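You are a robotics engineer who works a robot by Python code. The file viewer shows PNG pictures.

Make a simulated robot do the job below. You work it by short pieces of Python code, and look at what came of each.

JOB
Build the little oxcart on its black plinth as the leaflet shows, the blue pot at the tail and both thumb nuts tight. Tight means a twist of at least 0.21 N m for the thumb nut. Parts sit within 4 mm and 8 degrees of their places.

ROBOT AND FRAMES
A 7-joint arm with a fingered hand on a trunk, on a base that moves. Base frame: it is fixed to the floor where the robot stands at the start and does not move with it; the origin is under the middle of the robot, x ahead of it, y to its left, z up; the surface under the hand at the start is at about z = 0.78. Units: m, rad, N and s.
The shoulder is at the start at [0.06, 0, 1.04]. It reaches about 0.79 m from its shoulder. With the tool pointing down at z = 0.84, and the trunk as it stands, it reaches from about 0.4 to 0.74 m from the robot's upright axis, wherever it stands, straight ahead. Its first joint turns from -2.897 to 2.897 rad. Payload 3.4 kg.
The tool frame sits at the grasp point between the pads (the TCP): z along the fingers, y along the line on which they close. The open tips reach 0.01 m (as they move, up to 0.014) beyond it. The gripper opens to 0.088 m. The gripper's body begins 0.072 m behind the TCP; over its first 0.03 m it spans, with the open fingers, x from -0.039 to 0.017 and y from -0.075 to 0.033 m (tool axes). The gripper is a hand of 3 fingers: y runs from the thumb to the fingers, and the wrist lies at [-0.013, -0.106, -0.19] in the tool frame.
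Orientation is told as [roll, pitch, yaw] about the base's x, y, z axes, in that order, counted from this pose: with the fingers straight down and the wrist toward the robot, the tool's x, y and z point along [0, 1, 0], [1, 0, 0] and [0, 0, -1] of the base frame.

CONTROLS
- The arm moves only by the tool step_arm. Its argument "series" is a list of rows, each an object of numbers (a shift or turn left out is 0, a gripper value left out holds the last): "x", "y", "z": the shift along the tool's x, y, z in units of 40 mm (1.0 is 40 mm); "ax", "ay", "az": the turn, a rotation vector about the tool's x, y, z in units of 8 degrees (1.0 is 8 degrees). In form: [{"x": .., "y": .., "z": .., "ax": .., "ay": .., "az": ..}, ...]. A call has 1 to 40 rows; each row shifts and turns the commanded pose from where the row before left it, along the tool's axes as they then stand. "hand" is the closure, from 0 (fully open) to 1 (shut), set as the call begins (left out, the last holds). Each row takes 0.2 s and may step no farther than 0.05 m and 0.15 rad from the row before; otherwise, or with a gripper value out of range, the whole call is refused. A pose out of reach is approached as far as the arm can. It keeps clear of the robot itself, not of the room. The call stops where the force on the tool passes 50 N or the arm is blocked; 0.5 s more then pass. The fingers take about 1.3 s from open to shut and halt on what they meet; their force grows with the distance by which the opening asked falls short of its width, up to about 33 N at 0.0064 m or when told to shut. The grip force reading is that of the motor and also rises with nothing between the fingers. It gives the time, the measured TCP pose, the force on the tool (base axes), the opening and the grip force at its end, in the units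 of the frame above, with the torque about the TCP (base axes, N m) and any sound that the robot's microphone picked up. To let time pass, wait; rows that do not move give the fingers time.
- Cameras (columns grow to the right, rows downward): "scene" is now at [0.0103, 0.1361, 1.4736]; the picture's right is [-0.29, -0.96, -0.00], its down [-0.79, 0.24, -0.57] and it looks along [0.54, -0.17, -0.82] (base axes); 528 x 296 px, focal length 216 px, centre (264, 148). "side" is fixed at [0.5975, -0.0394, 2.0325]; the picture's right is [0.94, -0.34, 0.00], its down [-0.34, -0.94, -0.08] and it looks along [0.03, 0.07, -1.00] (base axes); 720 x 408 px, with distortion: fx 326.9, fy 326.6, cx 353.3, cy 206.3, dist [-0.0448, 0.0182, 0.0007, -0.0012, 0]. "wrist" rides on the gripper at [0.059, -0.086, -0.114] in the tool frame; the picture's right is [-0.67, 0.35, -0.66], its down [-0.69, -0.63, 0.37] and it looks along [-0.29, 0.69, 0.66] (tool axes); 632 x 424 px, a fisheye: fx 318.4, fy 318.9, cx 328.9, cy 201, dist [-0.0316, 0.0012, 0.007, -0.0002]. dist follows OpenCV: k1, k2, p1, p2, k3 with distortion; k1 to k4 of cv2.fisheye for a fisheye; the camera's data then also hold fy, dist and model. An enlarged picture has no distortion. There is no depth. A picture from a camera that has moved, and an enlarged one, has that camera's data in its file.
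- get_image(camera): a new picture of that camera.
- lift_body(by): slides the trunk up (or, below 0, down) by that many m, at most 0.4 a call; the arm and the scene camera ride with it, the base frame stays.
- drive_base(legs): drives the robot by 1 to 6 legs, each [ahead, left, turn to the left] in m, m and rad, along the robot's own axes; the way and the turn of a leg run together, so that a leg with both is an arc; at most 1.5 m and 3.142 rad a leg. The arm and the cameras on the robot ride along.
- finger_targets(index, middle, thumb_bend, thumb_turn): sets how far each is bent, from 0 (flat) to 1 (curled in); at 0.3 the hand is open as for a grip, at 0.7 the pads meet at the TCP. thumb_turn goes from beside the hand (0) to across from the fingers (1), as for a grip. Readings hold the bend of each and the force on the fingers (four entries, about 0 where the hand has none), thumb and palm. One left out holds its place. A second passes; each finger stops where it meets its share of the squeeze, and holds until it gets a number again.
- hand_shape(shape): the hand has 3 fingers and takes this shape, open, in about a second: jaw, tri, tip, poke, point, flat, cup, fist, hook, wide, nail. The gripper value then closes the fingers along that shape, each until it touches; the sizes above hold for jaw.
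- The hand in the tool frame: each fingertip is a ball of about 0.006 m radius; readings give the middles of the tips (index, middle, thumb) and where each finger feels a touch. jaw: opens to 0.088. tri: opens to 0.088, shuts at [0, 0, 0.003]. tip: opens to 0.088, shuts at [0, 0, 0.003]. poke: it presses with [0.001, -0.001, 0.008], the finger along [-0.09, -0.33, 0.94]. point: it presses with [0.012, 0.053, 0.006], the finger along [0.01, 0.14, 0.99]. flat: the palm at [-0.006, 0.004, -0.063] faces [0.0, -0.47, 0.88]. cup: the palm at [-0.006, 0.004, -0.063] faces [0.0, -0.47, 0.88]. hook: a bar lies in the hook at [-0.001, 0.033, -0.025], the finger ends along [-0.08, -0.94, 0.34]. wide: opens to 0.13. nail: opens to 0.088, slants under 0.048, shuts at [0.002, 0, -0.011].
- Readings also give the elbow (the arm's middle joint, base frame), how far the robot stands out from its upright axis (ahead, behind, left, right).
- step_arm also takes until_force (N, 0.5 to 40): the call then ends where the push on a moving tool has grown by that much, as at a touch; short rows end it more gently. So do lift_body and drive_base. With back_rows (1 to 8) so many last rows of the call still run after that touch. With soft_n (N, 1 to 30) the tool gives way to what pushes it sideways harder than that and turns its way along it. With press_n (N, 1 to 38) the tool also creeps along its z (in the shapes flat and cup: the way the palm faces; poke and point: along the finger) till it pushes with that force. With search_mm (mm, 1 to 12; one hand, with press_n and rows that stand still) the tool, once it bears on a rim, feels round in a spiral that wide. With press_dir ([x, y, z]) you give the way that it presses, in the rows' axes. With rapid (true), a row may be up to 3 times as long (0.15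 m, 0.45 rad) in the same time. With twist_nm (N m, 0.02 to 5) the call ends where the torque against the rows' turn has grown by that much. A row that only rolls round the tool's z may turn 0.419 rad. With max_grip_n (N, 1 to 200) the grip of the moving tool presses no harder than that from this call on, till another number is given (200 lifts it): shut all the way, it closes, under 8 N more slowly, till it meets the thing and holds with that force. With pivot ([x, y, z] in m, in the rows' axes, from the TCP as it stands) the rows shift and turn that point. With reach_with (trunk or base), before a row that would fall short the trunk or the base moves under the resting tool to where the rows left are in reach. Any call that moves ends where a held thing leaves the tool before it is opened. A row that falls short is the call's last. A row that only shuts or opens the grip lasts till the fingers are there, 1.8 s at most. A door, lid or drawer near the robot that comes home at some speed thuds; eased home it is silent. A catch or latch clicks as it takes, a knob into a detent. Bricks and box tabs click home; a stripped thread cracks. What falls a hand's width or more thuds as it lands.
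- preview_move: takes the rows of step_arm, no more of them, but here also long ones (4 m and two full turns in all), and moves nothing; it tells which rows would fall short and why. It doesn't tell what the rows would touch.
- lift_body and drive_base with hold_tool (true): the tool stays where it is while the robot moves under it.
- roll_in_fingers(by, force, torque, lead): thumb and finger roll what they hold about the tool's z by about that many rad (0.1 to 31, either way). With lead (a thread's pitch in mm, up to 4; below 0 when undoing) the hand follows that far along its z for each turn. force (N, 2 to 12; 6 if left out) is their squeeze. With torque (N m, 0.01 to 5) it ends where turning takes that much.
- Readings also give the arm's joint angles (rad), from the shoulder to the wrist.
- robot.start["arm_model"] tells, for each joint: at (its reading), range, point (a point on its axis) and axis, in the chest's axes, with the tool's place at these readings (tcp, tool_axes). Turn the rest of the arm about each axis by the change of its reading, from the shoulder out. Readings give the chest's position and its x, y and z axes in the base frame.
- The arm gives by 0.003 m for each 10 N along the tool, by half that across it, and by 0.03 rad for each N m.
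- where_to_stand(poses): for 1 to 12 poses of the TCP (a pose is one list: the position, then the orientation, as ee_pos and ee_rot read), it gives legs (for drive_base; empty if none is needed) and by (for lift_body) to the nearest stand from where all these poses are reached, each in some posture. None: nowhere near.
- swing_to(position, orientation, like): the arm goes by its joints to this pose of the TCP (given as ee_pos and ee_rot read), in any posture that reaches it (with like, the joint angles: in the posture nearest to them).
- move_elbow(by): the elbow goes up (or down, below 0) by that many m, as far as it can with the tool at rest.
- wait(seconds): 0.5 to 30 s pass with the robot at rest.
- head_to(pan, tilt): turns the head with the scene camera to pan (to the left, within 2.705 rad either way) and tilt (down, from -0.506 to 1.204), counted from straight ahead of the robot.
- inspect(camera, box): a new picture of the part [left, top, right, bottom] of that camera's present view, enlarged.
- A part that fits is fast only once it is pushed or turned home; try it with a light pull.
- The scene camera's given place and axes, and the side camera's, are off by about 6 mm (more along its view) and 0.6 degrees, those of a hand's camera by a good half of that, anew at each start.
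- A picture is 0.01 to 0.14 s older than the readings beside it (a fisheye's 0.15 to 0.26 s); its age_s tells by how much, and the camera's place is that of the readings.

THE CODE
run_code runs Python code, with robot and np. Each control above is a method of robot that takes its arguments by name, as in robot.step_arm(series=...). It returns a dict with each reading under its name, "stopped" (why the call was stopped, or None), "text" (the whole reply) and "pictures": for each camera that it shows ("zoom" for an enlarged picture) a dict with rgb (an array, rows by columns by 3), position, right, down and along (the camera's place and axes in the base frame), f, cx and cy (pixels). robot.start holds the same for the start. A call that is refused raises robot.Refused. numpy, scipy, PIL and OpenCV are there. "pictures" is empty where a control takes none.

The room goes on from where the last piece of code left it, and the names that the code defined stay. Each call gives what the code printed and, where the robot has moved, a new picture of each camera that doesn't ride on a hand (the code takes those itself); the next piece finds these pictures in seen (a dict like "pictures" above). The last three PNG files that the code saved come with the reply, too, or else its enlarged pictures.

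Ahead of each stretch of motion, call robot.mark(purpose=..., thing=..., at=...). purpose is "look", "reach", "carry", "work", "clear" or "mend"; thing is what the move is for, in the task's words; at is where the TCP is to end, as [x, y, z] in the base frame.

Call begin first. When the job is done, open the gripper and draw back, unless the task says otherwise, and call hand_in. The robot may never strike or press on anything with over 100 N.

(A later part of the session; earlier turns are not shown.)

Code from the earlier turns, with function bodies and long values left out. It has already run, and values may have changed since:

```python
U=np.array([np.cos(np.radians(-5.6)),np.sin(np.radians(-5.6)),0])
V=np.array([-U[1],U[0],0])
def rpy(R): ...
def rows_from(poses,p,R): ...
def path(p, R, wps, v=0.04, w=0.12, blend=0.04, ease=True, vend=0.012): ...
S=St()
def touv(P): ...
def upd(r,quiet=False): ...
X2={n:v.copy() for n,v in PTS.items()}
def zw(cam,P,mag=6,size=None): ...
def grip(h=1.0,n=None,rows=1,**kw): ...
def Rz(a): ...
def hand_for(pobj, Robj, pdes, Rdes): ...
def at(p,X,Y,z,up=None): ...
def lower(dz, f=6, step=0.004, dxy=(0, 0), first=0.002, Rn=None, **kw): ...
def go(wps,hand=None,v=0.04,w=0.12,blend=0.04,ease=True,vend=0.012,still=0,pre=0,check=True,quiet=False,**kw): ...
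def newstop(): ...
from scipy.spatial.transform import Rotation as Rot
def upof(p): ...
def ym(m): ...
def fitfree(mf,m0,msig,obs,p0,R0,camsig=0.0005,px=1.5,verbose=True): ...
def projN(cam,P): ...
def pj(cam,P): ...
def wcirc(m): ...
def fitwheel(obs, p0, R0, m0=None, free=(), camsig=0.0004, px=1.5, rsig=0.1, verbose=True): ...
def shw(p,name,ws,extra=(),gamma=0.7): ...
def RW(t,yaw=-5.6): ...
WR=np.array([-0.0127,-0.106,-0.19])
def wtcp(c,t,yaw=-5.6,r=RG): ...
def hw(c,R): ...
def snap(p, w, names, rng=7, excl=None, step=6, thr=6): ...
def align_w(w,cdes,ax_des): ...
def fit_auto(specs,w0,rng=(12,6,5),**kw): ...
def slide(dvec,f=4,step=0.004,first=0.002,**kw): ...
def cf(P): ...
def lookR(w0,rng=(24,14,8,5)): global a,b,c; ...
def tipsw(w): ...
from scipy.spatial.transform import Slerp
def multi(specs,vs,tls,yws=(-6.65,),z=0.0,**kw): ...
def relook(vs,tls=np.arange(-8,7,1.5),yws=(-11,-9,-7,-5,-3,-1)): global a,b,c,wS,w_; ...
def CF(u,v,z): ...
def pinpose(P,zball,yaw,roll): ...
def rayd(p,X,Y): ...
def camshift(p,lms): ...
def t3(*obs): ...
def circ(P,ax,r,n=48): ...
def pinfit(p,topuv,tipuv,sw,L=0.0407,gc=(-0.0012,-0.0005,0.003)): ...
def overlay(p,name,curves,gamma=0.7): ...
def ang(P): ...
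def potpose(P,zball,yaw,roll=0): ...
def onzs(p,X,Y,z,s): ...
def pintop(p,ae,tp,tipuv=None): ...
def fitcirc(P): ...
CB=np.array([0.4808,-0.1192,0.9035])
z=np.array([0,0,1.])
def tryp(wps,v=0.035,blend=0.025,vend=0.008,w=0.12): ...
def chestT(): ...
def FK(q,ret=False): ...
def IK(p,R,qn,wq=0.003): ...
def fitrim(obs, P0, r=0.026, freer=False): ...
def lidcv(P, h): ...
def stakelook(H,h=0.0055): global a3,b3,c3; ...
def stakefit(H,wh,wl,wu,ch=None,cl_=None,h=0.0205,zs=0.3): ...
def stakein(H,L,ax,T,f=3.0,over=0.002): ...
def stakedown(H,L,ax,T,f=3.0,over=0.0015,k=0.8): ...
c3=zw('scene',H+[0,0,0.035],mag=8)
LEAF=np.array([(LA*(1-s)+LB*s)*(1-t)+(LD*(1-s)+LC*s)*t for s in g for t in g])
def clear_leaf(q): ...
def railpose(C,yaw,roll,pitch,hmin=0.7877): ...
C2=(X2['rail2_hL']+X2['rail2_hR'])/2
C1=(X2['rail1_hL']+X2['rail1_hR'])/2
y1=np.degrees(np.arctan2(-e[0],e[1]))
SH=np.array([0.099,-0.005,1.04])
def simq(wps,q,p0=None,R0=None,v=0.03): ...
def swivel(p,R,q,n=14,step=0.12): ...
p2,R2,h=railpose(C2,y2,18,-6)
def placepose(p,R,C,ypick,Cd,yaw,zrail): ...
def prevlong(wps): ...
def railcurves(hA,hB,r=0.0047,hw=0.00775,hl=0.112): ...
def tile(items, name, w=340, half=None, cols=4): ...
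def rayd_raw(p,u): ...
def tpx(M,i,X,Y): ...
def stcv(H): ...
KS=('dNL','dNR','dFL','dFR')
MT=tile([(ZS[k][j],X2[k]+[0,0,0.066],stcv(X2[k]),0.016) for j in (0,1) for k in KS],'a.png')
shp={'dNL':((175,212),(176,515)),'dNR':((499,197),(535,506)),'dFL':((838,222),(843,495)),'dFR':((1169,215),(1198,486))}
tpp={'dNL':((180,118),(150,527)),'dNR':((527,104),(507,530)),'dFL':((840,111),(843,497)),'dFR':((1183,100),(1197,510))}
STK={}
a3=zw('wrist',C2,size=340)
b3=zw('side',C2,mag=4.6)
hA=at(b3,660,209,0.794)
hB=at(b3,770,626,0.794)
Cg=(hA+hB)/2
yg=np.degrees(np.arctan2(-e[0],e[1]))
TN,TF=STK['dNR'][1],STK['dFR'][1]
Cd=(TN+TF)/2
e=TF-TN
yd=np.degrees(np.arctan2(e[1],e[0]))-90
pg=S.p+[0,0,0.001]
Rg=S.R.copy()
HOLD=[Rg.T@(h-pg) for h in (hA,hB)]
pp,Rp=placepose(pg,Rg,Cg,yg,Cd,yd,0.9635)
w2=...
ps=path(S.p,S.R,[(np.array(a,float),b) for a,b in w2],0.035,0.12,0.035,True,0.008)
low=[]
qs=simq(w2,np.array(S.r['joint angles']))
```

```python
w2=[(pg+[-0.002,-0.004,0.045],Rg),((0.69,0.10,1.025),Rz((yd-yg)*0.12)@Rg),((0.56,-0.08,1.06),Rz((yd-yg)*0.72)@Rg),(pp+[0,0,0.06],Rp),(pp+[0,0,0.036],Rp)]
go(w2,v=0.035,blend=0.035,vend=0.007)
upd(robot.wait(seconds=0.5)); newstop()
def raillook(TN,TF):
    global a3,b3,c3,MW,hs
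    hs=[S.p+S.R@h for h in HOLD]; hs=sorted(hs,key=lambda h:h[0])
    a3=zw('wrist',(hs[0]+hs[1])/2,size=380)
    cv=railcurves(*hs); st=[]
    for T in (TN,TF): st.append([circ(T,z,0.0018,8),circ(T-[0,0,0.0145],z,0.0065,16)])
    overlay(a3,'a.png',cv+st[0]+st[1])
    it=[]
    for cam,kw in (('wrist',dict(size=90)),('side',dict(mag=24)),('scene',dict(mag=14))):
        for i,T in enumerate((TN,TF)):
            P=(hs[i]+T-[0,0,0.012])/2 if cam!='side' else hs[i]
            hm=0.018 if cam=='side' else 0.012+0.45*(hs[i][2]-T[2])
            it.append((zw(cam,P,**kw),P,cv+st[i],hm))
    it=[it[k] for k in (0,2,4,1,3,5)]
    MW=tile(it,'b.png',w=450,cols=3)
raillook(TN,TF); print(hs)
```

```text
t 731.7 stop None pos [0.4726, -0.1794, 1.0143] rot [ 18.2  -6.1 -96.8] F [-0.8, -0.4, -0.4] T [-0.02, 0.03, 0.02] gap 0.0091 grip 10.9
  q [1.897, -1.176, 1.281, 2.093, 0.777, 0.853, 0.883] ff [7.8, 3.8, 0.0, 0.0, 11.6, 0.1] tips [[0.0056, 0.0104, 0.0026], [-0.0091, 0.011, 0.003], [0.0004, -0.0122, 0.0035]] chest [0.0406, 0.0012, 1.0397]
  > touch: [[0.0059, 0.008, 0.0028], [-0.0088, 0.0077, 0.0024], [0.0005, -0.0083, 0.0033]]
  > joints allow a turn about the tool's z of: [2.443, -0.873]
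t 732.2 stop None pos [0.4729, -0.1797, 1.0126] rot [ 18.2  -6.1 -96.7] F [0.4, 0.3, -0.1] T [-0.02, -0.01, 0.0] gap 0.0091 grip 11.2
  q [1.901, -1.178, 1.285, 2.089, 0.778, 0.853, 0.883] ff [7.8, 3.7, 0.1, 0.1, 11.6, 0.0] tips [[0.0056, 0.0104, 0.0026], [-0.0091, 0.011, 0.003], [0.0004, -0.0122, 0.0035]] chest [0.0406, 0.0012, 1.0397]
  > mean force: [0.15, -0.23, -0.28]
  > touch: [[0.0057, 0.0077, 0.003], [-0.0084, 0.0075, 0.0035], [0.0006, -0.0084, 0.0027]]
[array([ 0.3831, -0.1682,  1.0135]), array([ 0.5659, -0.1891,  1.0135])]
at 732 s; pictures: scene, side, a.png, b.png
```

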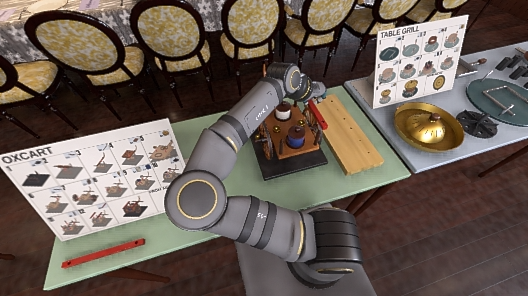

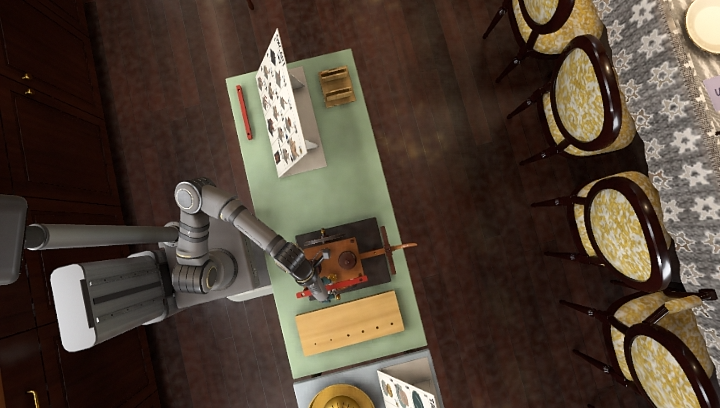

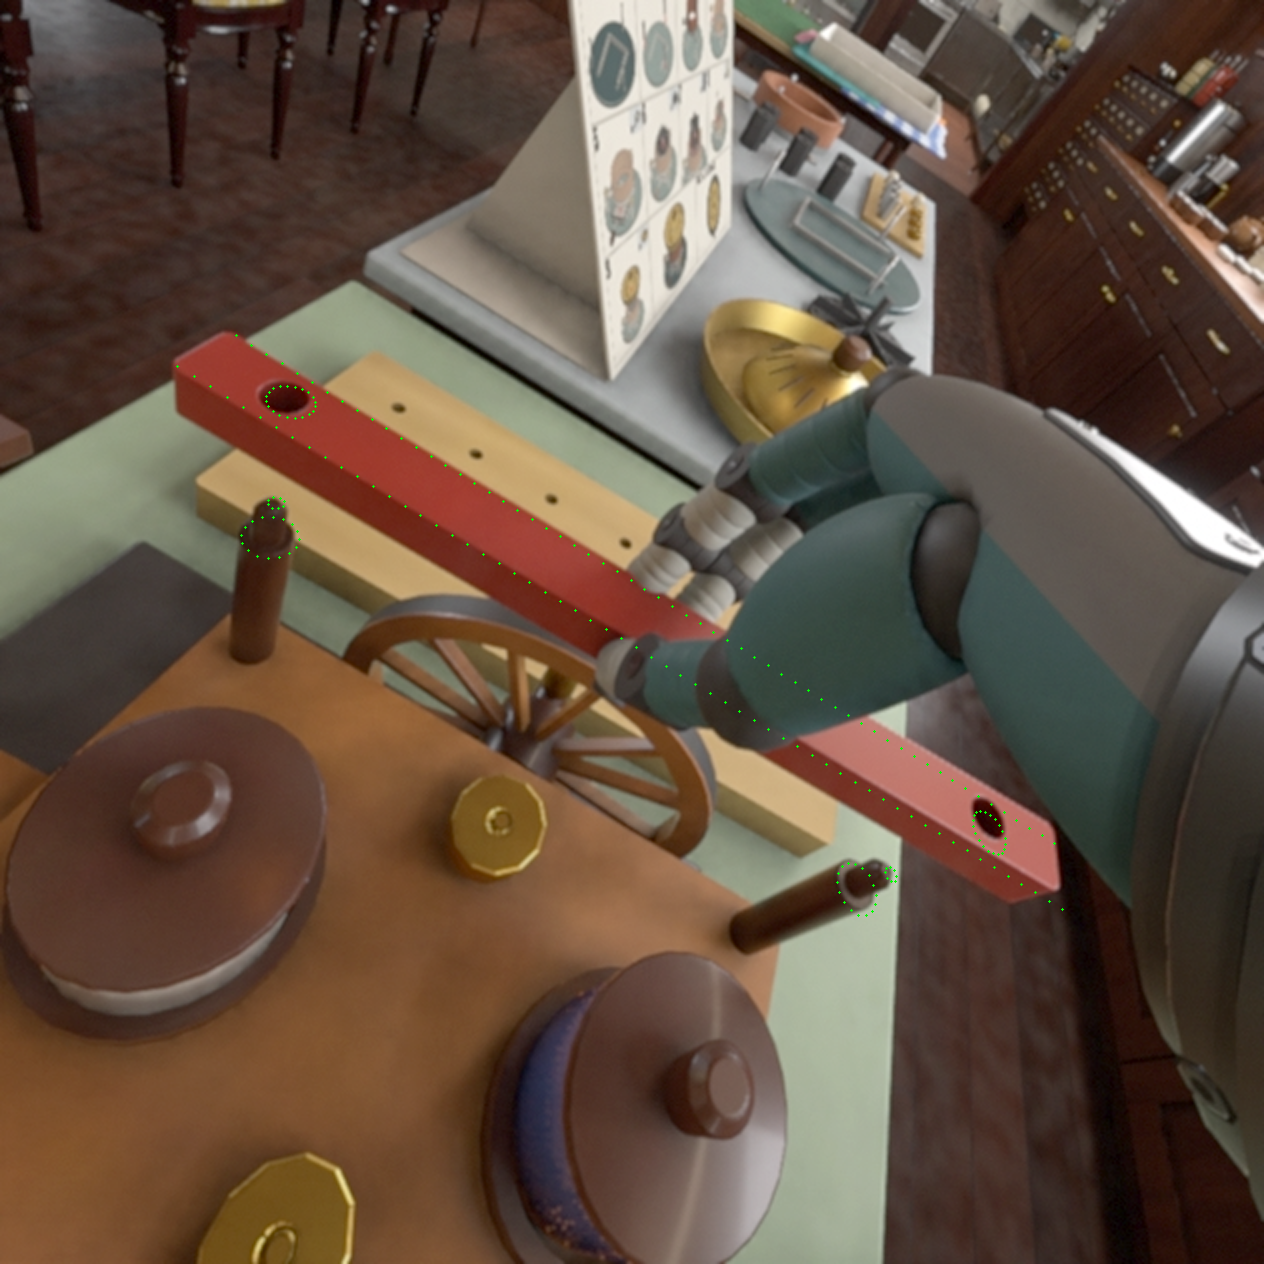

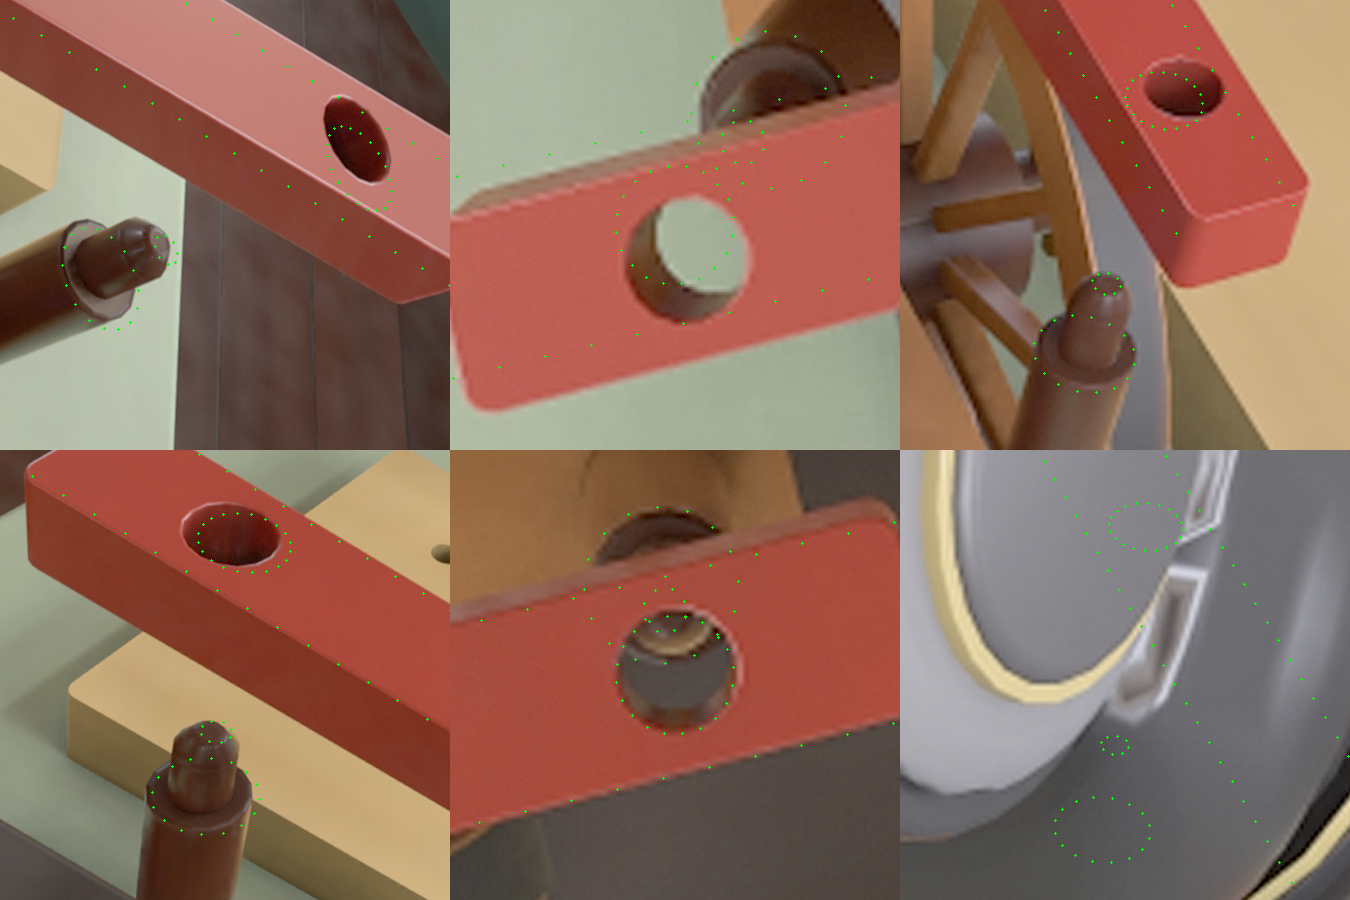

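```python
def railfit(o,TN,TF,kN,kF):
    sN=camshift(MW[0][0],[(TN,)+tpx(MW,0,*o['tN'])[1:],(STK[kN][0],)+tpx(MW,0,*o['sN'])[1:]])
    sF=camshift(MW[3][0],[(TF,)+tpx(MW,3,*o['tF'])[1:],(STK[kF][0],)+tpx(MW,3,*o['sF'])[1:]])
    obN=[tpx(MW,0,*o['N'][0])+(sN,)]+[tpx(MW,i,*o['N'][i]) for i in (1,2) if len(o['N'])>i and o['N'][i]]
    obF=[tpx(MW,3,*o['F'][0])+(sF,)]+[tpx(MW,3+i,*o['F'][i]) for i in (1,2) if len(o['F'])>i and o['F'][i]]
    N,eN=t3(*obN); F,eF=t3(*obF)
    print('shifts',np.round(sN*1e3,1),np.round(sF*1e3,1)); print('N',np.round((N-TN)*1e3,1),eN,'F',np.round((F-TF)*1e3,1),eF,'len',round(np.linalg.norm(F-N),4))
    return N,F
N,F=railfit(dict(N=[(357,139),(688,259),(1184,87)],F=[(230,534),(679,667)],tN=(155,242),sN=(99,270),tF=(209,733),sF=(198,795)),TN,TF,'dNR','dFR')
for th in (0.012,0.014):
    print(th,np.round((onzs(*tpx(MW,1,717,232),N[2]-th,0)-N)*1e3,1),np.round((onzs(*tpx(MW,4,676,650),F[2]-th,0)-F)*1e3,1))
# thickness from the far corner edge in the hand camera
ex=(F-N)/np.linalg.norm(F-N); ey=np.cross(z,ex)
def onplane(ob,P,n,s=0):
    o,dv=rayd(*ob); o=o+s; return o+dv*((P-o)@n)/(dv@n)
for X,Y in ((27,478),(30,562),(250,610),(250,697)): print(np.round((onplane(tpx(MW,3,X,Y),F+ey*0.00775,ey)-F)*1e3,1))
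```

```text
shifts [-0.4  0.7  0.6] [-0.7 -0.5  0.1]
N [ 0.1 -2.6 36.6] [0.23 0.26 0.06] F [ 0.6  0.7 37. ] [0.04 0.04] len 0.184
0.012 [  0.6  -0.5 -12. ] [ -0.1  -0.4 -12. ]
0.014 [  0.2  -0.7 -14. ] [ -0.2  -0.7 -14. ]
[20.   5.9 -0.8]
[ 19.5   5.9 -13.6]
[-6.8  8.4 -0.7]
[ -8.5   8.6 -14.5]
at 732 s; pictures: none, as the robot has not moved
```

```python
def frameNF(N,F):
    ex=(F-N)/np.linalg.norm(F-N); ey=np.cross(z,ex); ey/=np.linalg.norm(ey); return (N+F)/2,np.c_[ex,ey,np.cross(ex,ey)]
HOLD=[S.R.T@(h-S.p) for h in (N,F)]
def railgoal(N,F,TN,TF,h,boff=(0,0,0)):
    po,Ro=frameNF(N,F); a=np.r_[TN[:2],0.978+h]-boff; b=np.r_[TF[:2],0.978+h]-boff; pd,Rd=frameNF(a,b); return hand_for(po,Ro,pd,Rd)
pn,Rn=railgoal(N,F,TN,TF,0.017,np.array([0,-0.0004,0])); print(pn-S.p,np.degrees(rpy(Rn)))
go([(pn,Rn)],v=0.008,vend=0.004)
upd(robot.wait(seconds=0.5)); newstop(); raillook(TN,TF)
```

```text
[-0.0003  0.0013 -0.0199] [  5.7291  -7.602  -81.7906]
t 733.4 stop None pos [0.475, -0.1787, 0.992] rot [ 17.9  -6.  -97.7] F [-0.2, 0.6, 0.0] T [-0.04, 0.01, 0.02] gap 0.0091 grip 11.7
  q [1.904, -1.201, 1.339, 2.107, 0.798, 0.827, 0.918] ff [7.9, 3.6, 0.1, 0.0, 11.5, 0.1] tips [[0.0056, 0.0104, 0.0026], [-0.0091, 0.011, 0.003], [0.0004, -0.0122, 0.0035]] chest [0.0406, 0.0012, 1.0397]
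  > touch: [[0.0069, 0.0076, 0.0031], [-0.0088, 0.0075, 0.004], [-0.0003, -0.008, 0.0034]]
  > joints allow a turn about the tool's z of: [2.443, -0.873]
t 733.9 stop None pos [0.4749, -0.1788, 0.992] rot [ 17.8  -6.  -97.7] F [-0.1, -0.4, -0.2] T [0.0, 0.01, 0.0] gap 0.0091 grip 10.5
  q [1.904, -1.201, 1.339, 2.108, 0.798, 0.827, 0.916] ff [7.7, 3.7, 0.0, 0.0, 11.5, 0.1] tips [[0.0056, 0.0104, 0.0026], [-0.0091, 0.011, 0.003], [0.0004, -0.0122, 0.0035]] chest [0.0406, 0.0012, 1.0397]
  > mean force: [0.15, 0.01, -0.26]
  > touch: [[0.0058, 0.0076, 0.0027], [-0.0081, 0.0078, 0.0035], [0.0004, -0.0084, 0.0025]]
at 734 s; pictures: scene, side, a.png, b.png
```

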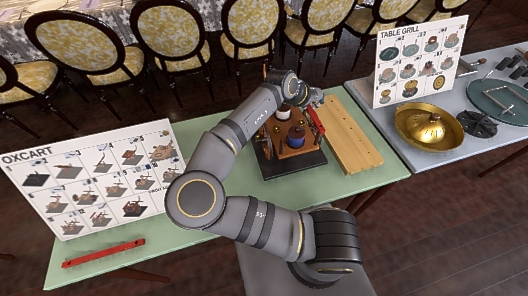

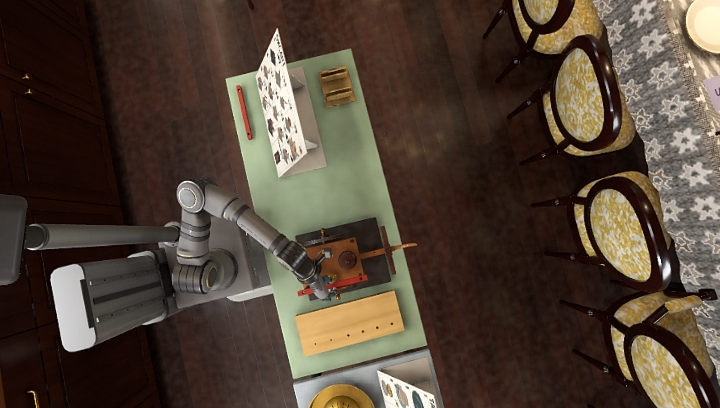

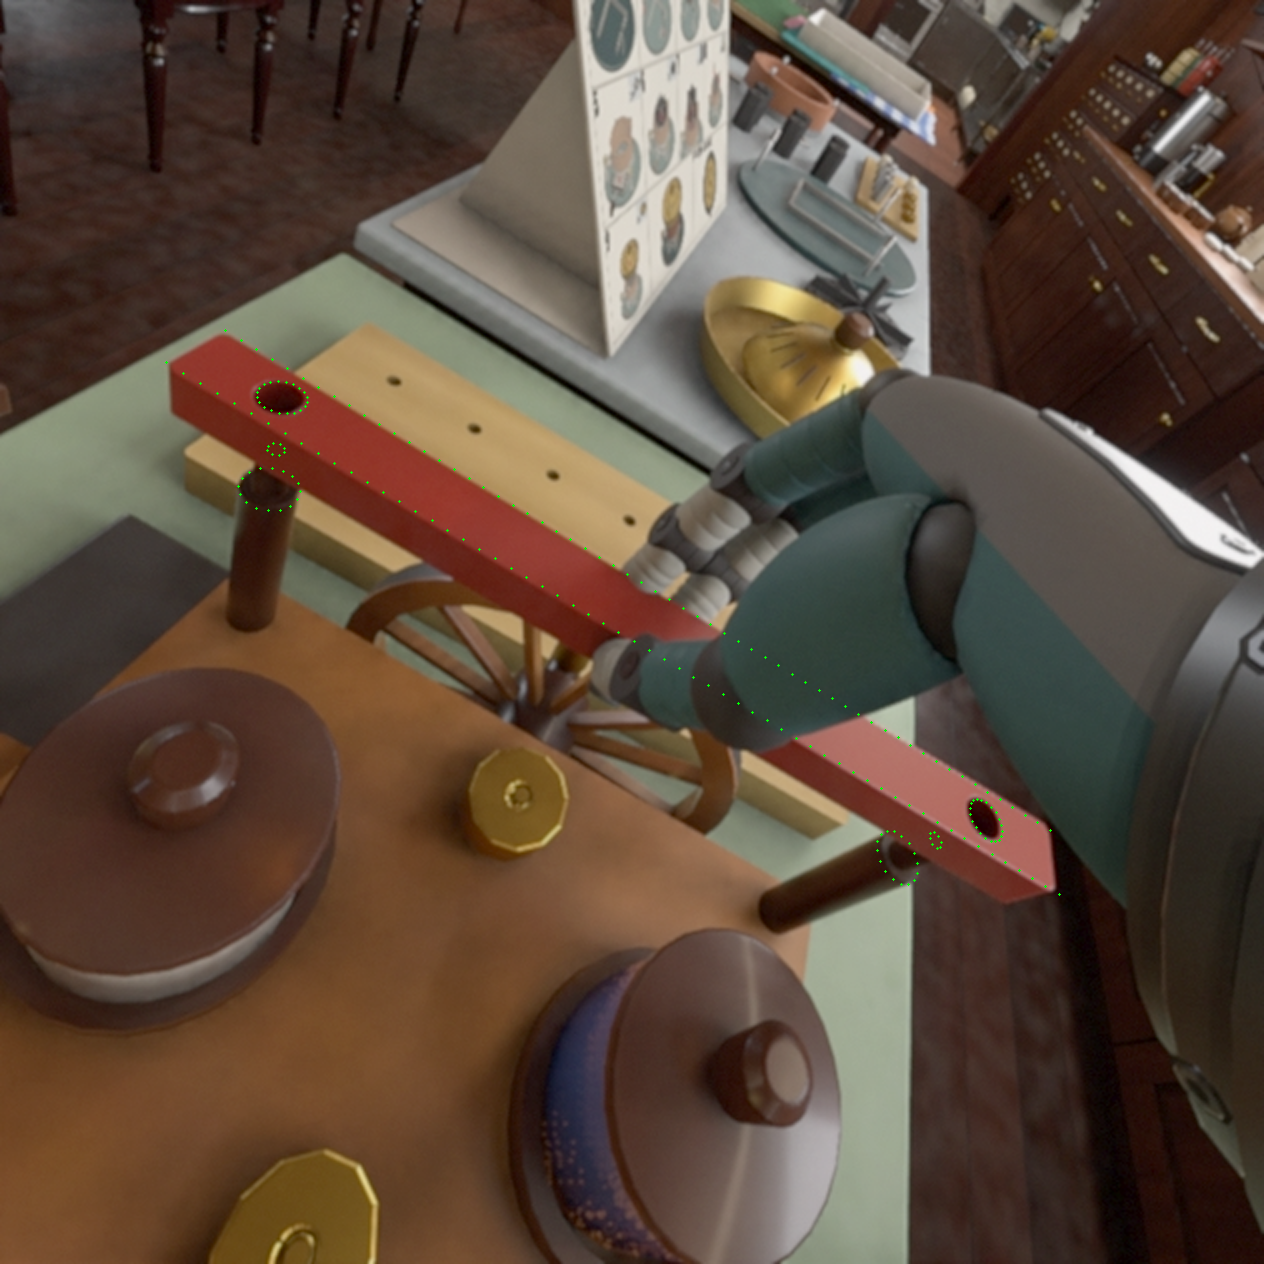

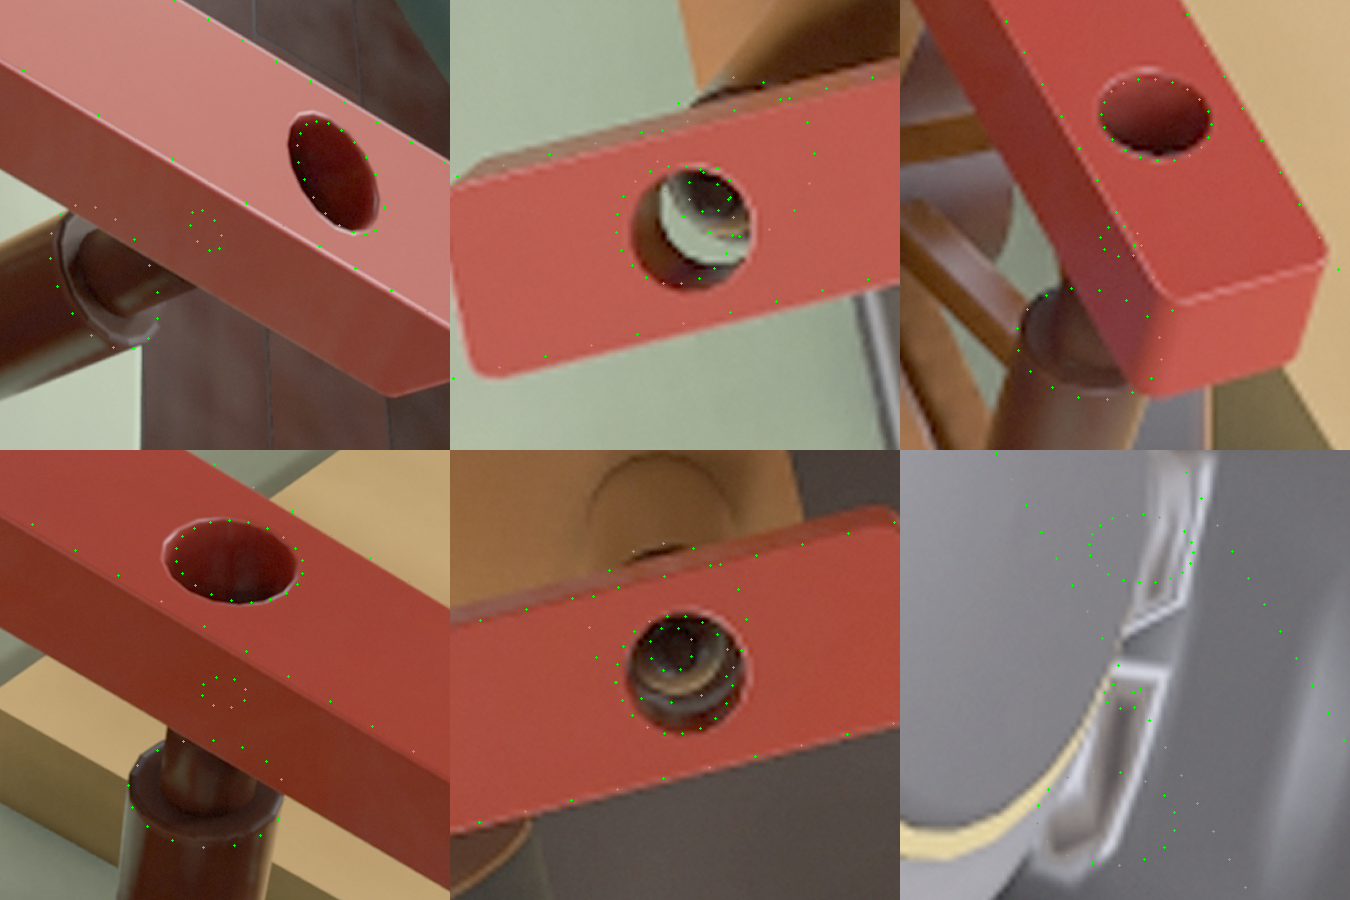

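```python
z0=S.p[2]
lower(0.020,f=3.5,step=0.003,dxy=(-0.0008,0.0002),first=0.001)
print('down',round((z0-S.p[2])*1e3,1))
upd(robot.wait(seconds=0.5)); newstop(); raillook(TN,TF); print(hs)
```

```text
t 736.2 stop stopped in row 8: the force on the tool changed by as much as was asked; the commanded pose now lies on the row's line, as far along as the tool got pos [0.4733, -0.177, 0.9763] rot [ 17.8  -6.  -97.6] F [0.1, -0.3, -0.1] T [0.02, 0.02, 0.01] gap 0.0091 grip 10.6
  q [1.902, -1.204, 1.379, 2.131, 0.813, 0.789, 0.93] ff [8.1, 3.9, 0.0, 0.0, 12.2, 0.0] tips [[0.0064, 0.0104, 0.004], [-0.0093, 0.0125, 0.003], [0.0011, -0.0117, 0.0032]] chest [0.0394, 0.0028, 1.0398]
  > touch: [[0.0064, 0.0082, 0.0025], [-0.0091, 0.0086, 0.0029], [0.0017, -0.0078, 0.0033]]
  > joints allow a turn about the tool's z of: [2.443, -1.047]
  > stopped in row 8: the force on the tool changed by as much as was asked; the commanded pose now lies on the row's line, as far along as the tool got
cmd [ 0.4734 -0.1784  0.9758] [  5.6764  -7.5888 -81.7924]
down 16.4
t 736.7 stop None pos [0.4728, -0.177, 0.9763] rot [ 17.8  -6.  -97.6] F [0.5, 0.6, -0.1] T [-0.04, -0.02, 0.02] gap 0.0091 grip 11.5
  q [1.901, -1.204, 1.379, 2.135, 0.813, 0.787, 0.929] ff [8.2, 4.1, 0.0, 0.1, 12.2, 0.0] tips [[0.0064, 0.0104, 0.004], [-0.0093, 0.0125, 0.003], [0.0011, -0.0117, 0.0032]] chest [0.0394, 0.0028, 1.0399]
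  > mean force: [0.36, 0.12, 0.27]
  > touch: [[0.0065, 0.0082, 0.0026], [-0.0087, 0.0079, 0.0032], [0.0009, -0.0077, 0.0027]]
[array([ 0.3817, -0.1677,  0.9786]), array([ 0.5646, -0.1886,  0.9785])]
at 737 s; pictures: scene, side, a.png, b.png
```

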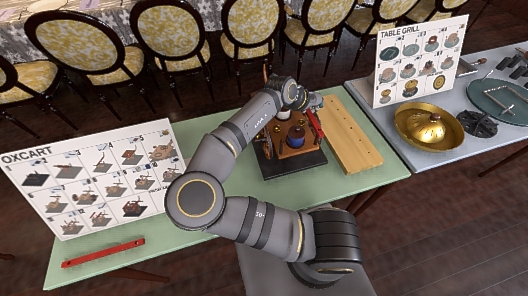

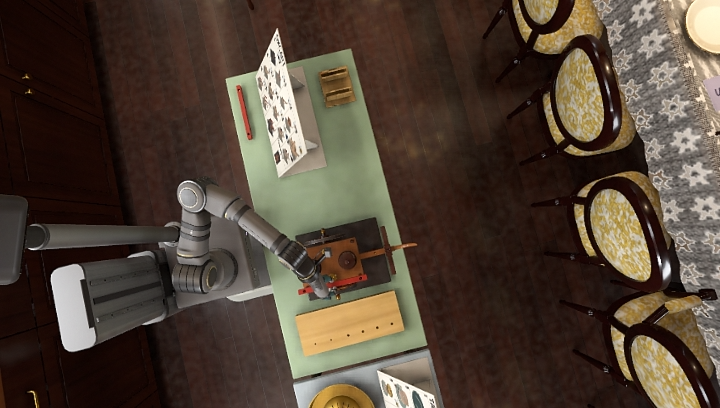

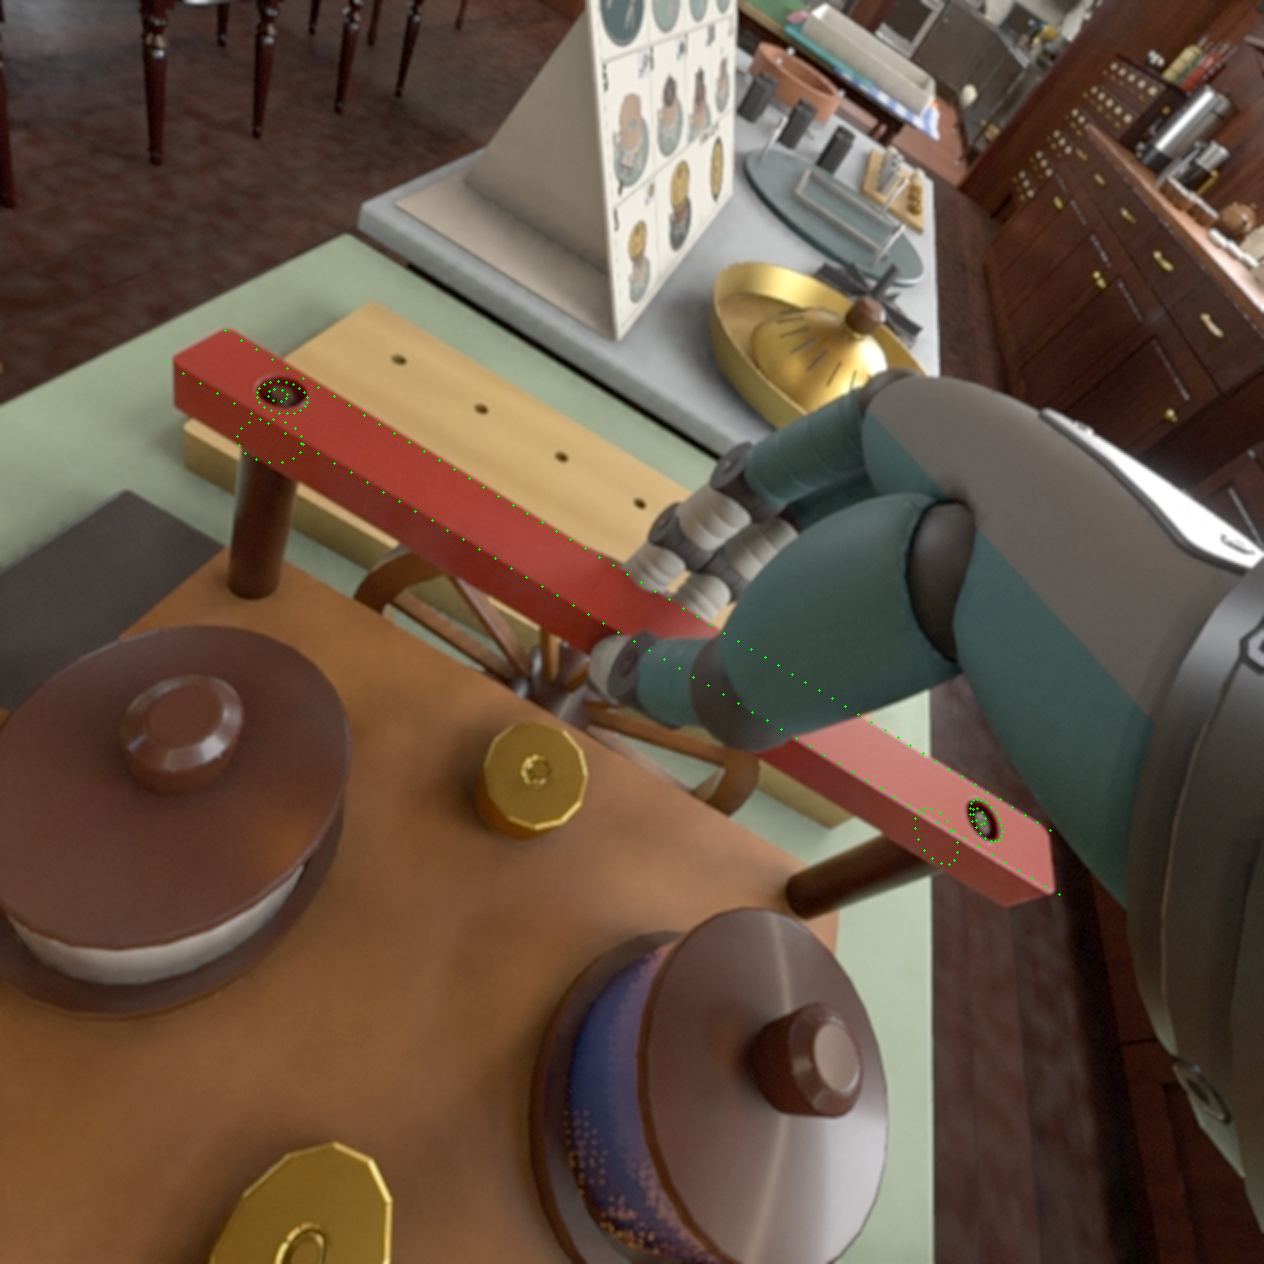

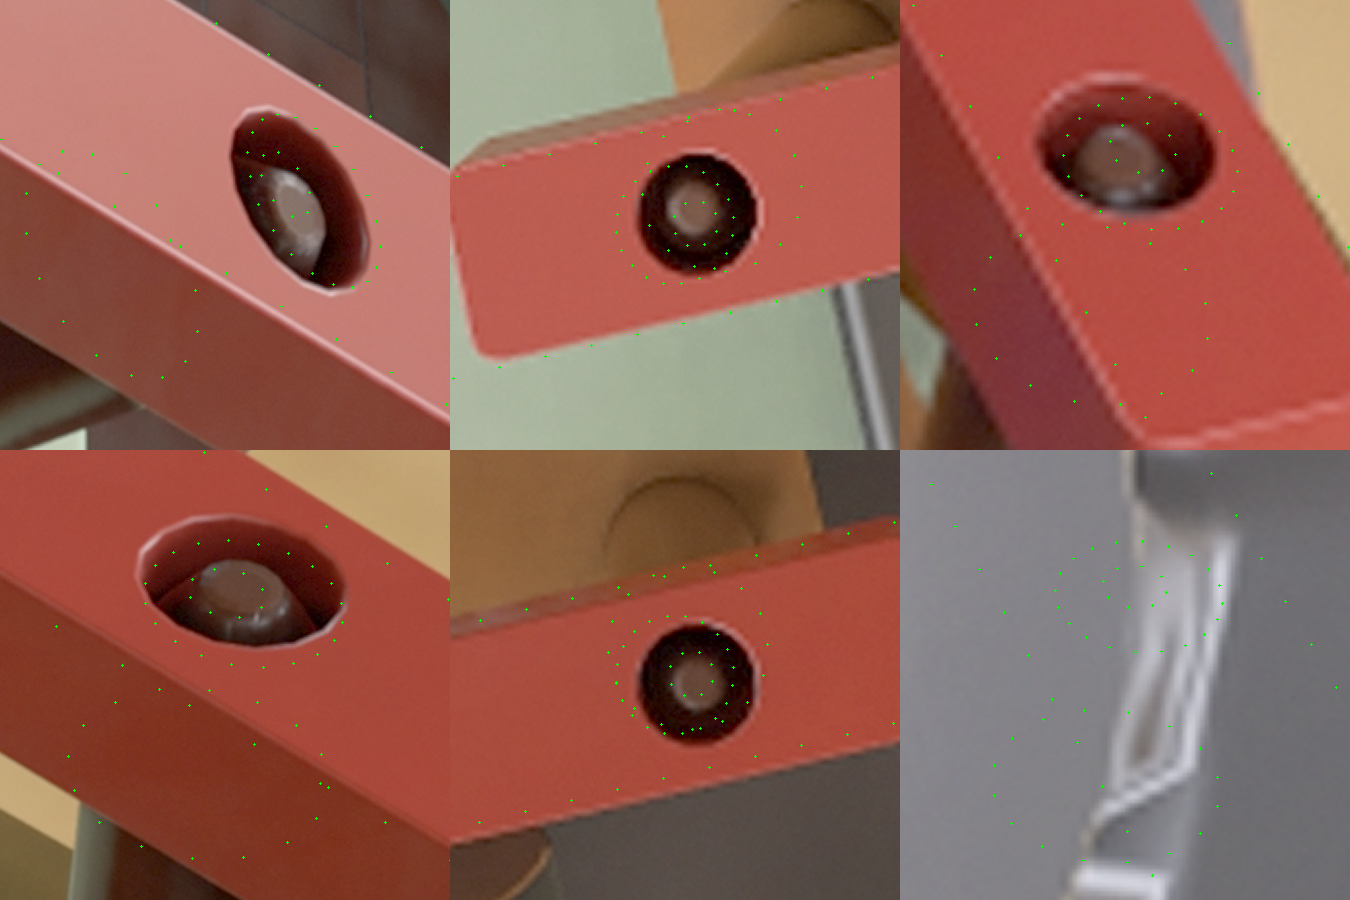

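```python
q0=np.array(S.r['joint angles'])
TN1,TF1=STK['dNL'][1],STK['dFL'][1]; Cd1=(TN1+TF1)/2; e=TF1-TN1; yd1=np.degrees(np.arctan2(e[1],e[0]))-90; print(Cd1,yd1)
for roll,pitch in ((5,0),(10,0),(14,0),(18,0),(18,-6),(14,5)):
    p1,R1,h=railpose(C1,y1,roll,pitch)
    Ry=lambda f: Slerp([0,1],Rot.from_matrix([S.R,R1]))(f).as_matrix()
    w1=[(S.p+[0,0,0.055],S.R),((0.40,0.08,1.04),Ry(0.45)),((0.345,0.38,0.95),Ry(0.9)),(p1+[-0.004,-0.02,0.07],R1),(p1+[0,0,0.03],R1),(p1,R1)]
    qs=simq(w1,q0); q=qs[-1][0]
    pp1,Rp1=placepose(p1,R1,C1,y1,Cd1,yd1,0.9635)
    w2=[(p1+[-0.002,-0.004,0.05],R1),((0.32,0.34,0.98),Rz((yd1-y1)*0.1)@R1),((0.38,0.08,1.05),Rz((yd1-y1)*0.6)@R1),(pp1+[0,0,0.06],Rp1),(pp1,Rp1)]
    q2s=simq(w2,q,p1,R1)
    print(roll,pitch,'dist',round(np.linalg.norm(p1+R1@WR-SH),3),h,np.round(q,2),round(max(e for _,e in qs),4),'leaf',min(min(clear_leaf(a)[0].values()) for a,_ in qs),'|',np.round(q2s[-1][0],2),round(max(e for _,e in q2s),4))
    prevlong(w1); prevlong(w1+w2)
```

```text
[ 0.4879 -0.0596  0.9777] -96.5989533962549
5 0 dist 0.551 [0.7901 0.7877 0.7891] [ 1.32 -1.47  2.04  0.85  0.54  0.98  1.36] 0.0001 leaf 0.024 | [ 1.77 -0.84  1.61  1.87  0.23  1.09  1.45] 0.0
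12 every row is in reach
22 would fall short: row 14 (row 14: the arm would meet the robot's body; short by 0.069 m and 0.035 rad; another posture of the arm reaches the last pose; with reach_with the robot looks for a place from which the rows are in reach)
10 0 dist 0.535 [0.7914 0.7877 0.7899] [ 1.23 -1.47  1.98  1.01  0.67  0.85  1.32] 0.0001 leaf 0.024 | [ 1.7  -0.91  1.52  1.95  0.33  1.02  1.42] 0.0
12 every row is in reach
22 would fall short: row 14 (row 14: the arm would meet the robot's body; short by 0.077 m and 0.035 rad; another posture of the arm reaches the last pose; with reach_with the robot looks for a place from which the rows are in reach)
14 0 dist 0.523 [0.7923 0.7877 0.7906] [ 1.18 -1.47  1.95  1.12  0.76  0.76  1.29] 0.0001 leaf 0.024 | [ 1.64 -0.96  1.47  2.01  0.39  0.96  1.42] 0.0
12 every row is in reach
22 would fall short: row 13 (row 13: the arm would meet the robot's body; short by 0.018 m and 0.017 rad; another posture of the arm reaches the last pose; with reach_with the robot looks for a place from which the rows are in reach)
18 0 dist 0.511 [0.7933 0.7877 0.7912] [ 1.13 -1.47  1.93  1.22  0.85  0.68  1.25] 0.0001 leaf 0.024 | [ 1.6  -1.    1.43  2.07  0.45  0.91  1.41] 0.0
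12 every row is in reach
22 would fall short: row 13 (row 13: the arm would meet the robot's body; short by 0.028 m and 0.017 rad; another posture of the arm reaches the last pose; with reach_with the robot looks for a place from which the rows are in reach)
18 -6 dist 0.51 [0.7932 0.7877 0.7883] [ 1.1  -1.47  1.98  1.22  0.62  0.62  1.43] 0.0001 leaf 0.029 | [ 1.57 -0.98  1.49  2.06  0.29  0.88  1.57] 0.0
12 would fall short: row 10, 11, 12 (row 10: the arm would meet the robot's body; short by 0.008 m and 0.0 rad; another posture of the arm reaches the last pose; with reach_with the robot looks for a place from which the rows are in reach)
22 would fall short: row 10, 11, 12, 13, 14 (row 10: the arm would meet the robot's body; short by 0.052 m and 0.052 rad; another posture of the arm reaches the last pose; with reach_with the robot looks for a place from which the rows are in reach)
14 5 dist 0.524 [0.7923 0.7877 0.793 ] [ 1.21 -1.47  1.92  1.11  0.91  0.82  1.18] 0.0001 leaf 0.021 | [ 1.67 -0.95  1.44  2.01  0.5   0.99  1.32] 0.0
12 every row is in reach
22 every row is in reach
at 737 s; pictures: scene, side
```

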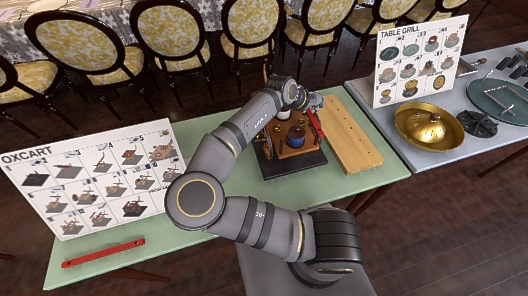

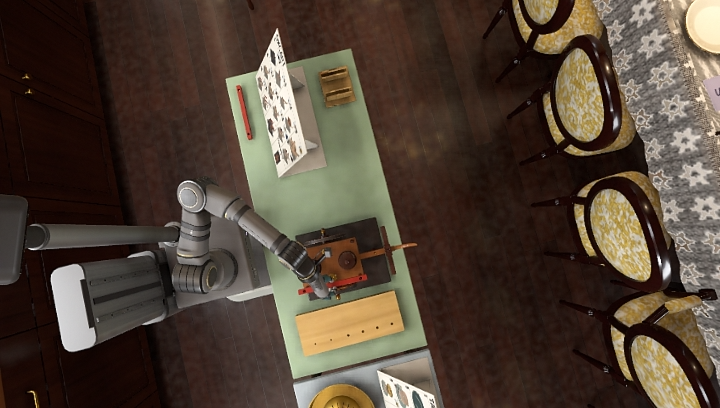

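```python
def uv(u,v,zz): return np.array([u*U[0]+v*V[0],u*U[1]+v*V[1],zz])
def railclear(wps,p0,R0,hold):
    ps=path(p0,R0,[(np.array(a,float),b) for a,b in wps],0.02,0.12,0.035,False,0.012); m=1
    for p,R in ps:
        a,b=[p+R@h for h in hold]; pts=np.array([a+(b-a)*t for t in np.linspace(-0.11,1.11,12)])
        m=min(m,np.linalg.norm(pts[:,None]-LEAF[None],axis=2).min()-0.012)
    return round(m,3)
def prevq(wps,v=0.06):
    ps=path(S.p,S.R,[(np.array(a,float),b) for a,b in wps],v,0.2,0.035,False,0.012)
    return len(ps),robot.preview_move(series=rows_from(ps,S.p,S.R))['text'].split('\nfingertips')[0][:110]
print(touv(C1) if callable(touv) else '',touv(Cd1))
for roll,pitch in ((6,3),(9,4),(12,5)):
  for var in (0,1):
    p1,R1,h=railpose(C1,y1,roll,pitch)
    Ry=lambda f: Slerp([0,1],Rot.from_matrix([S.R,R1]))(f).as_matrix()
    w1=[(S.p+[0,0,0.055],S.R),(uv(0.43,0.10,1.05),Ry(0.45)),(uv(0.345,0.40,0.95),Ry(0.9)),(p1+[0.0,-0.012,0.07],R1),(p1+[0,0,0.03],R1),(p1,R1)]
    qs=simq(w1,q0); q=qs[-1][0]
    pp1,Rp1=placepose(p1,R1,C1,y1,Cd1,yd1,0.9635); dy=yd1-y1
    if var==0: w2=[(p1+[0,-0.002,0.04],R1),(uv(0.36,0.47,0.96),Rz(dy*0.08)@R1),(uv(0.41,0.22,1.05),Rz(dy*0.4)@R1),(pp1+[0,0.01,0.07],Rp1),(pp1,Rp1)]
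    else: w2=[(p1+[0,-0.002,0.04],R1),(uv(0.35,0.45,0.95),Rz(dy*0.15)@R1),(uv(0.38,0.22,1.04),Rz(dy*0.6)@R1),(pp1+[0,0.01,0.07],Rp1),(pp1,Rp1)]
    q2s=simq(w2,q,p1,R1); hold=[R1.T@(X2[k]-p1) for k in ('rail1_hL','rail1_hR')]
    print(roll,pitch,var,'dist',round(np.linalg.norm(p1+R1@WR-SH),3),h,'leaf',min(min(clear_leaf(a)[0].values()) for a,_ in qs),min(min(clear_leaf(a)[0].values()) for a,_ in q2s),railclear(w2,p1,R1,hold),prevq(w1+w2))
```

```text
[0.2941 0.573  0.7942] [ 0.4914 -0.0117  0.9777]
6 3 0 dist 0.549 [0.7904 0.7877 0.7907] leaf 0.022 0.035 0.013 (29, 'every row is in reach')
6 3 1 dist 0.549 [0.7904 0.7877 0.7907] leaf 0.022 0.035 0.022 (28, 'every row is in reach')
9 4 0 dist 0.54 [0.7911 0.7877 0.7917] leaf 0.021 0.034 0.012 (29, 'every row is in reach')
9 4 1 dist 0.54 [0.7911 0.7877 0.7917] leaf 0.021 0.034 0.021 (28, 'every row is in reach')
12 5 0 dist 0.531 [0.7918 0.7877 0.7926] leaf 0.021 0.033 0.012 (29, 'every row is in reach')
12 5 1 dist 0.531 [0.7918 0.7877 0.7926] leaf 0.021 0.033 0.021 (28, 'every row is in reach')
at 737 s; pictures: scene, side
```

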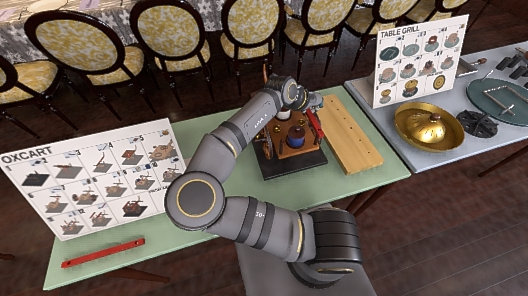

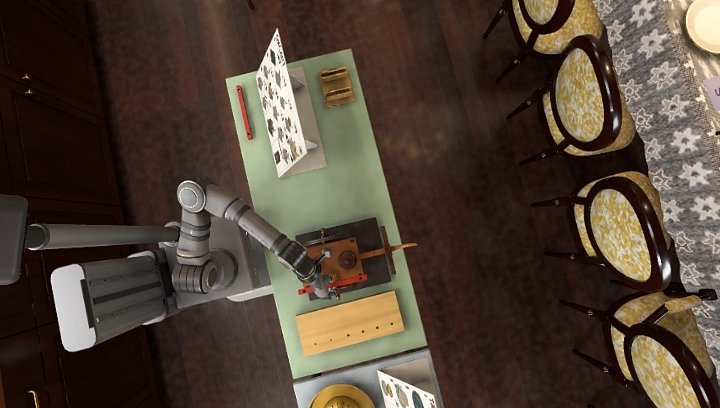

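```python
p1,R1,h=railpose(C1,y1,7,3)
Ry=lambda f: Slerp([0,1],Rot.from_matrix([S.R,R1]))(f).as_matrix()
w1=[(S.p+[0,0,0.065],S.R),(uv(0.43,0.10,1.05),Ry(0.45)),(uv(0.335,0.40,0.95),Ry(0.9)),(p1+[0.0,-0.012,0.07],R1),(p1+[0,0,0.028],R1)]
qs=simq(w1,q0); print([float(min(clear_leaf(a)[0].values())) for a,_ in qs][-14:])
tryp(w1,v=0.042,blend=0.035)
robot.mark(purpose='clear',thing='rail',at=[float(v) for v in S.p])
grip(0.62,rows=1)
robot.mark(purpose='reach',thing='rail',at=[float(v) for v in p1])
go(w1,v=0.042,blend=0.035,vend=0.008)
upd(robot.wait(seconds=0.5)); newstop()
a3=zw('wrist',C1,size=400); b3=zw('side',C1,mag=4)
overlay(a3,'a.png',railcurves(X2['rail1_hL'],X2['rail1_hR'])); overlay(b3,'b.png',railcurves(X2['rail1_hL'],X2['rail1_hR']))
cS=zw('scene',CB+[0,0,0.04],mag=4.6); overlay(cS,'c.png',railcurves(np.r_[TN[:2],0.9778],np.r_[TF[:2],0.9778]))
```

```text
[0.071, 0.064, 0.061, 0.063, 0.064, 0.065, 0.065, 0.063, 0.061, 0.06, 0.058, 0.055, 0.048, 0.035]
25 every row is in reach
t 738.2 stop None pos [0.4734, -0.1782, 0.9755] rot [ 17.8  -6.  -97.7] F [0.7, -0.8, 0.1] T [0.01, -0.01, 0.04] gap 0.0318 grip 0.1
  q [1.901, -1.206, 1.379, 2.133, 0.813, 0.787, 0.93] ff [0.0, 0.1, 0.0, 0.0, 0.1, 0.0] tips [[0.0052, 0.0228, 0.0031], [-0.0092, 0.0223, 0.0035], [0.0001, -0.023, 0.0028]] chest [0.0395, 0.0028, 1.0399]
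  > mean force: [0.25, 0.05, 0.46]
  > joints allow a turn about the tool's z of: [2.443, -1.047]
t 745.8 stop None pos [0.3498, 0.5396, 0.8222] rot [ 6.9  2.8 -5.8] F [0.7, -0.1, -0.7] T [0.02, 0.04, 0.01] gap 0.0319 grip 0.0
  q [1.381, -1.272, 2.29, 0.935, 0.271, 0.916, 1.407] ff [0.1, 0.0, 0.1, 0.0, 0.0, 0.0] tips [[0.0052, 0.0228, 0.0031], [-0.0092, 0.0223, 0.0035], [0.0001, -0.023, 0.0028]] chest [0.0384, 0.0021, 1.0428]
  > joints allow a turn about the tool's z of: [0.175, -0.698]
t 746.3 stop None pos [0.3499, 0.5395, 0.8222] rot [ 6.9  2.8 -5.8] F [-0.1, 0.0, 0.2] T [-0.03, 0.01, -0.02] gap 0.0319 grip 0.1
  q [1.381, -1.272, 2.29, 0.935, 0.271, 0.916, 1.407] ff [0.0, 0.1, 0.1, 0.0, 0.1, 0.1] tips [[0.0052, 0.0228, 0.0031], [-0.0092, 0.0223, 0.0035], [0.0001, -0.023, 0.0028]] chest [0.0384, 0.0022, 1.0428]
  > mean force: [0.04, 0.16, 0.12]
at 746 s; pictures: scene, side, a.png, b.png, c.png
```

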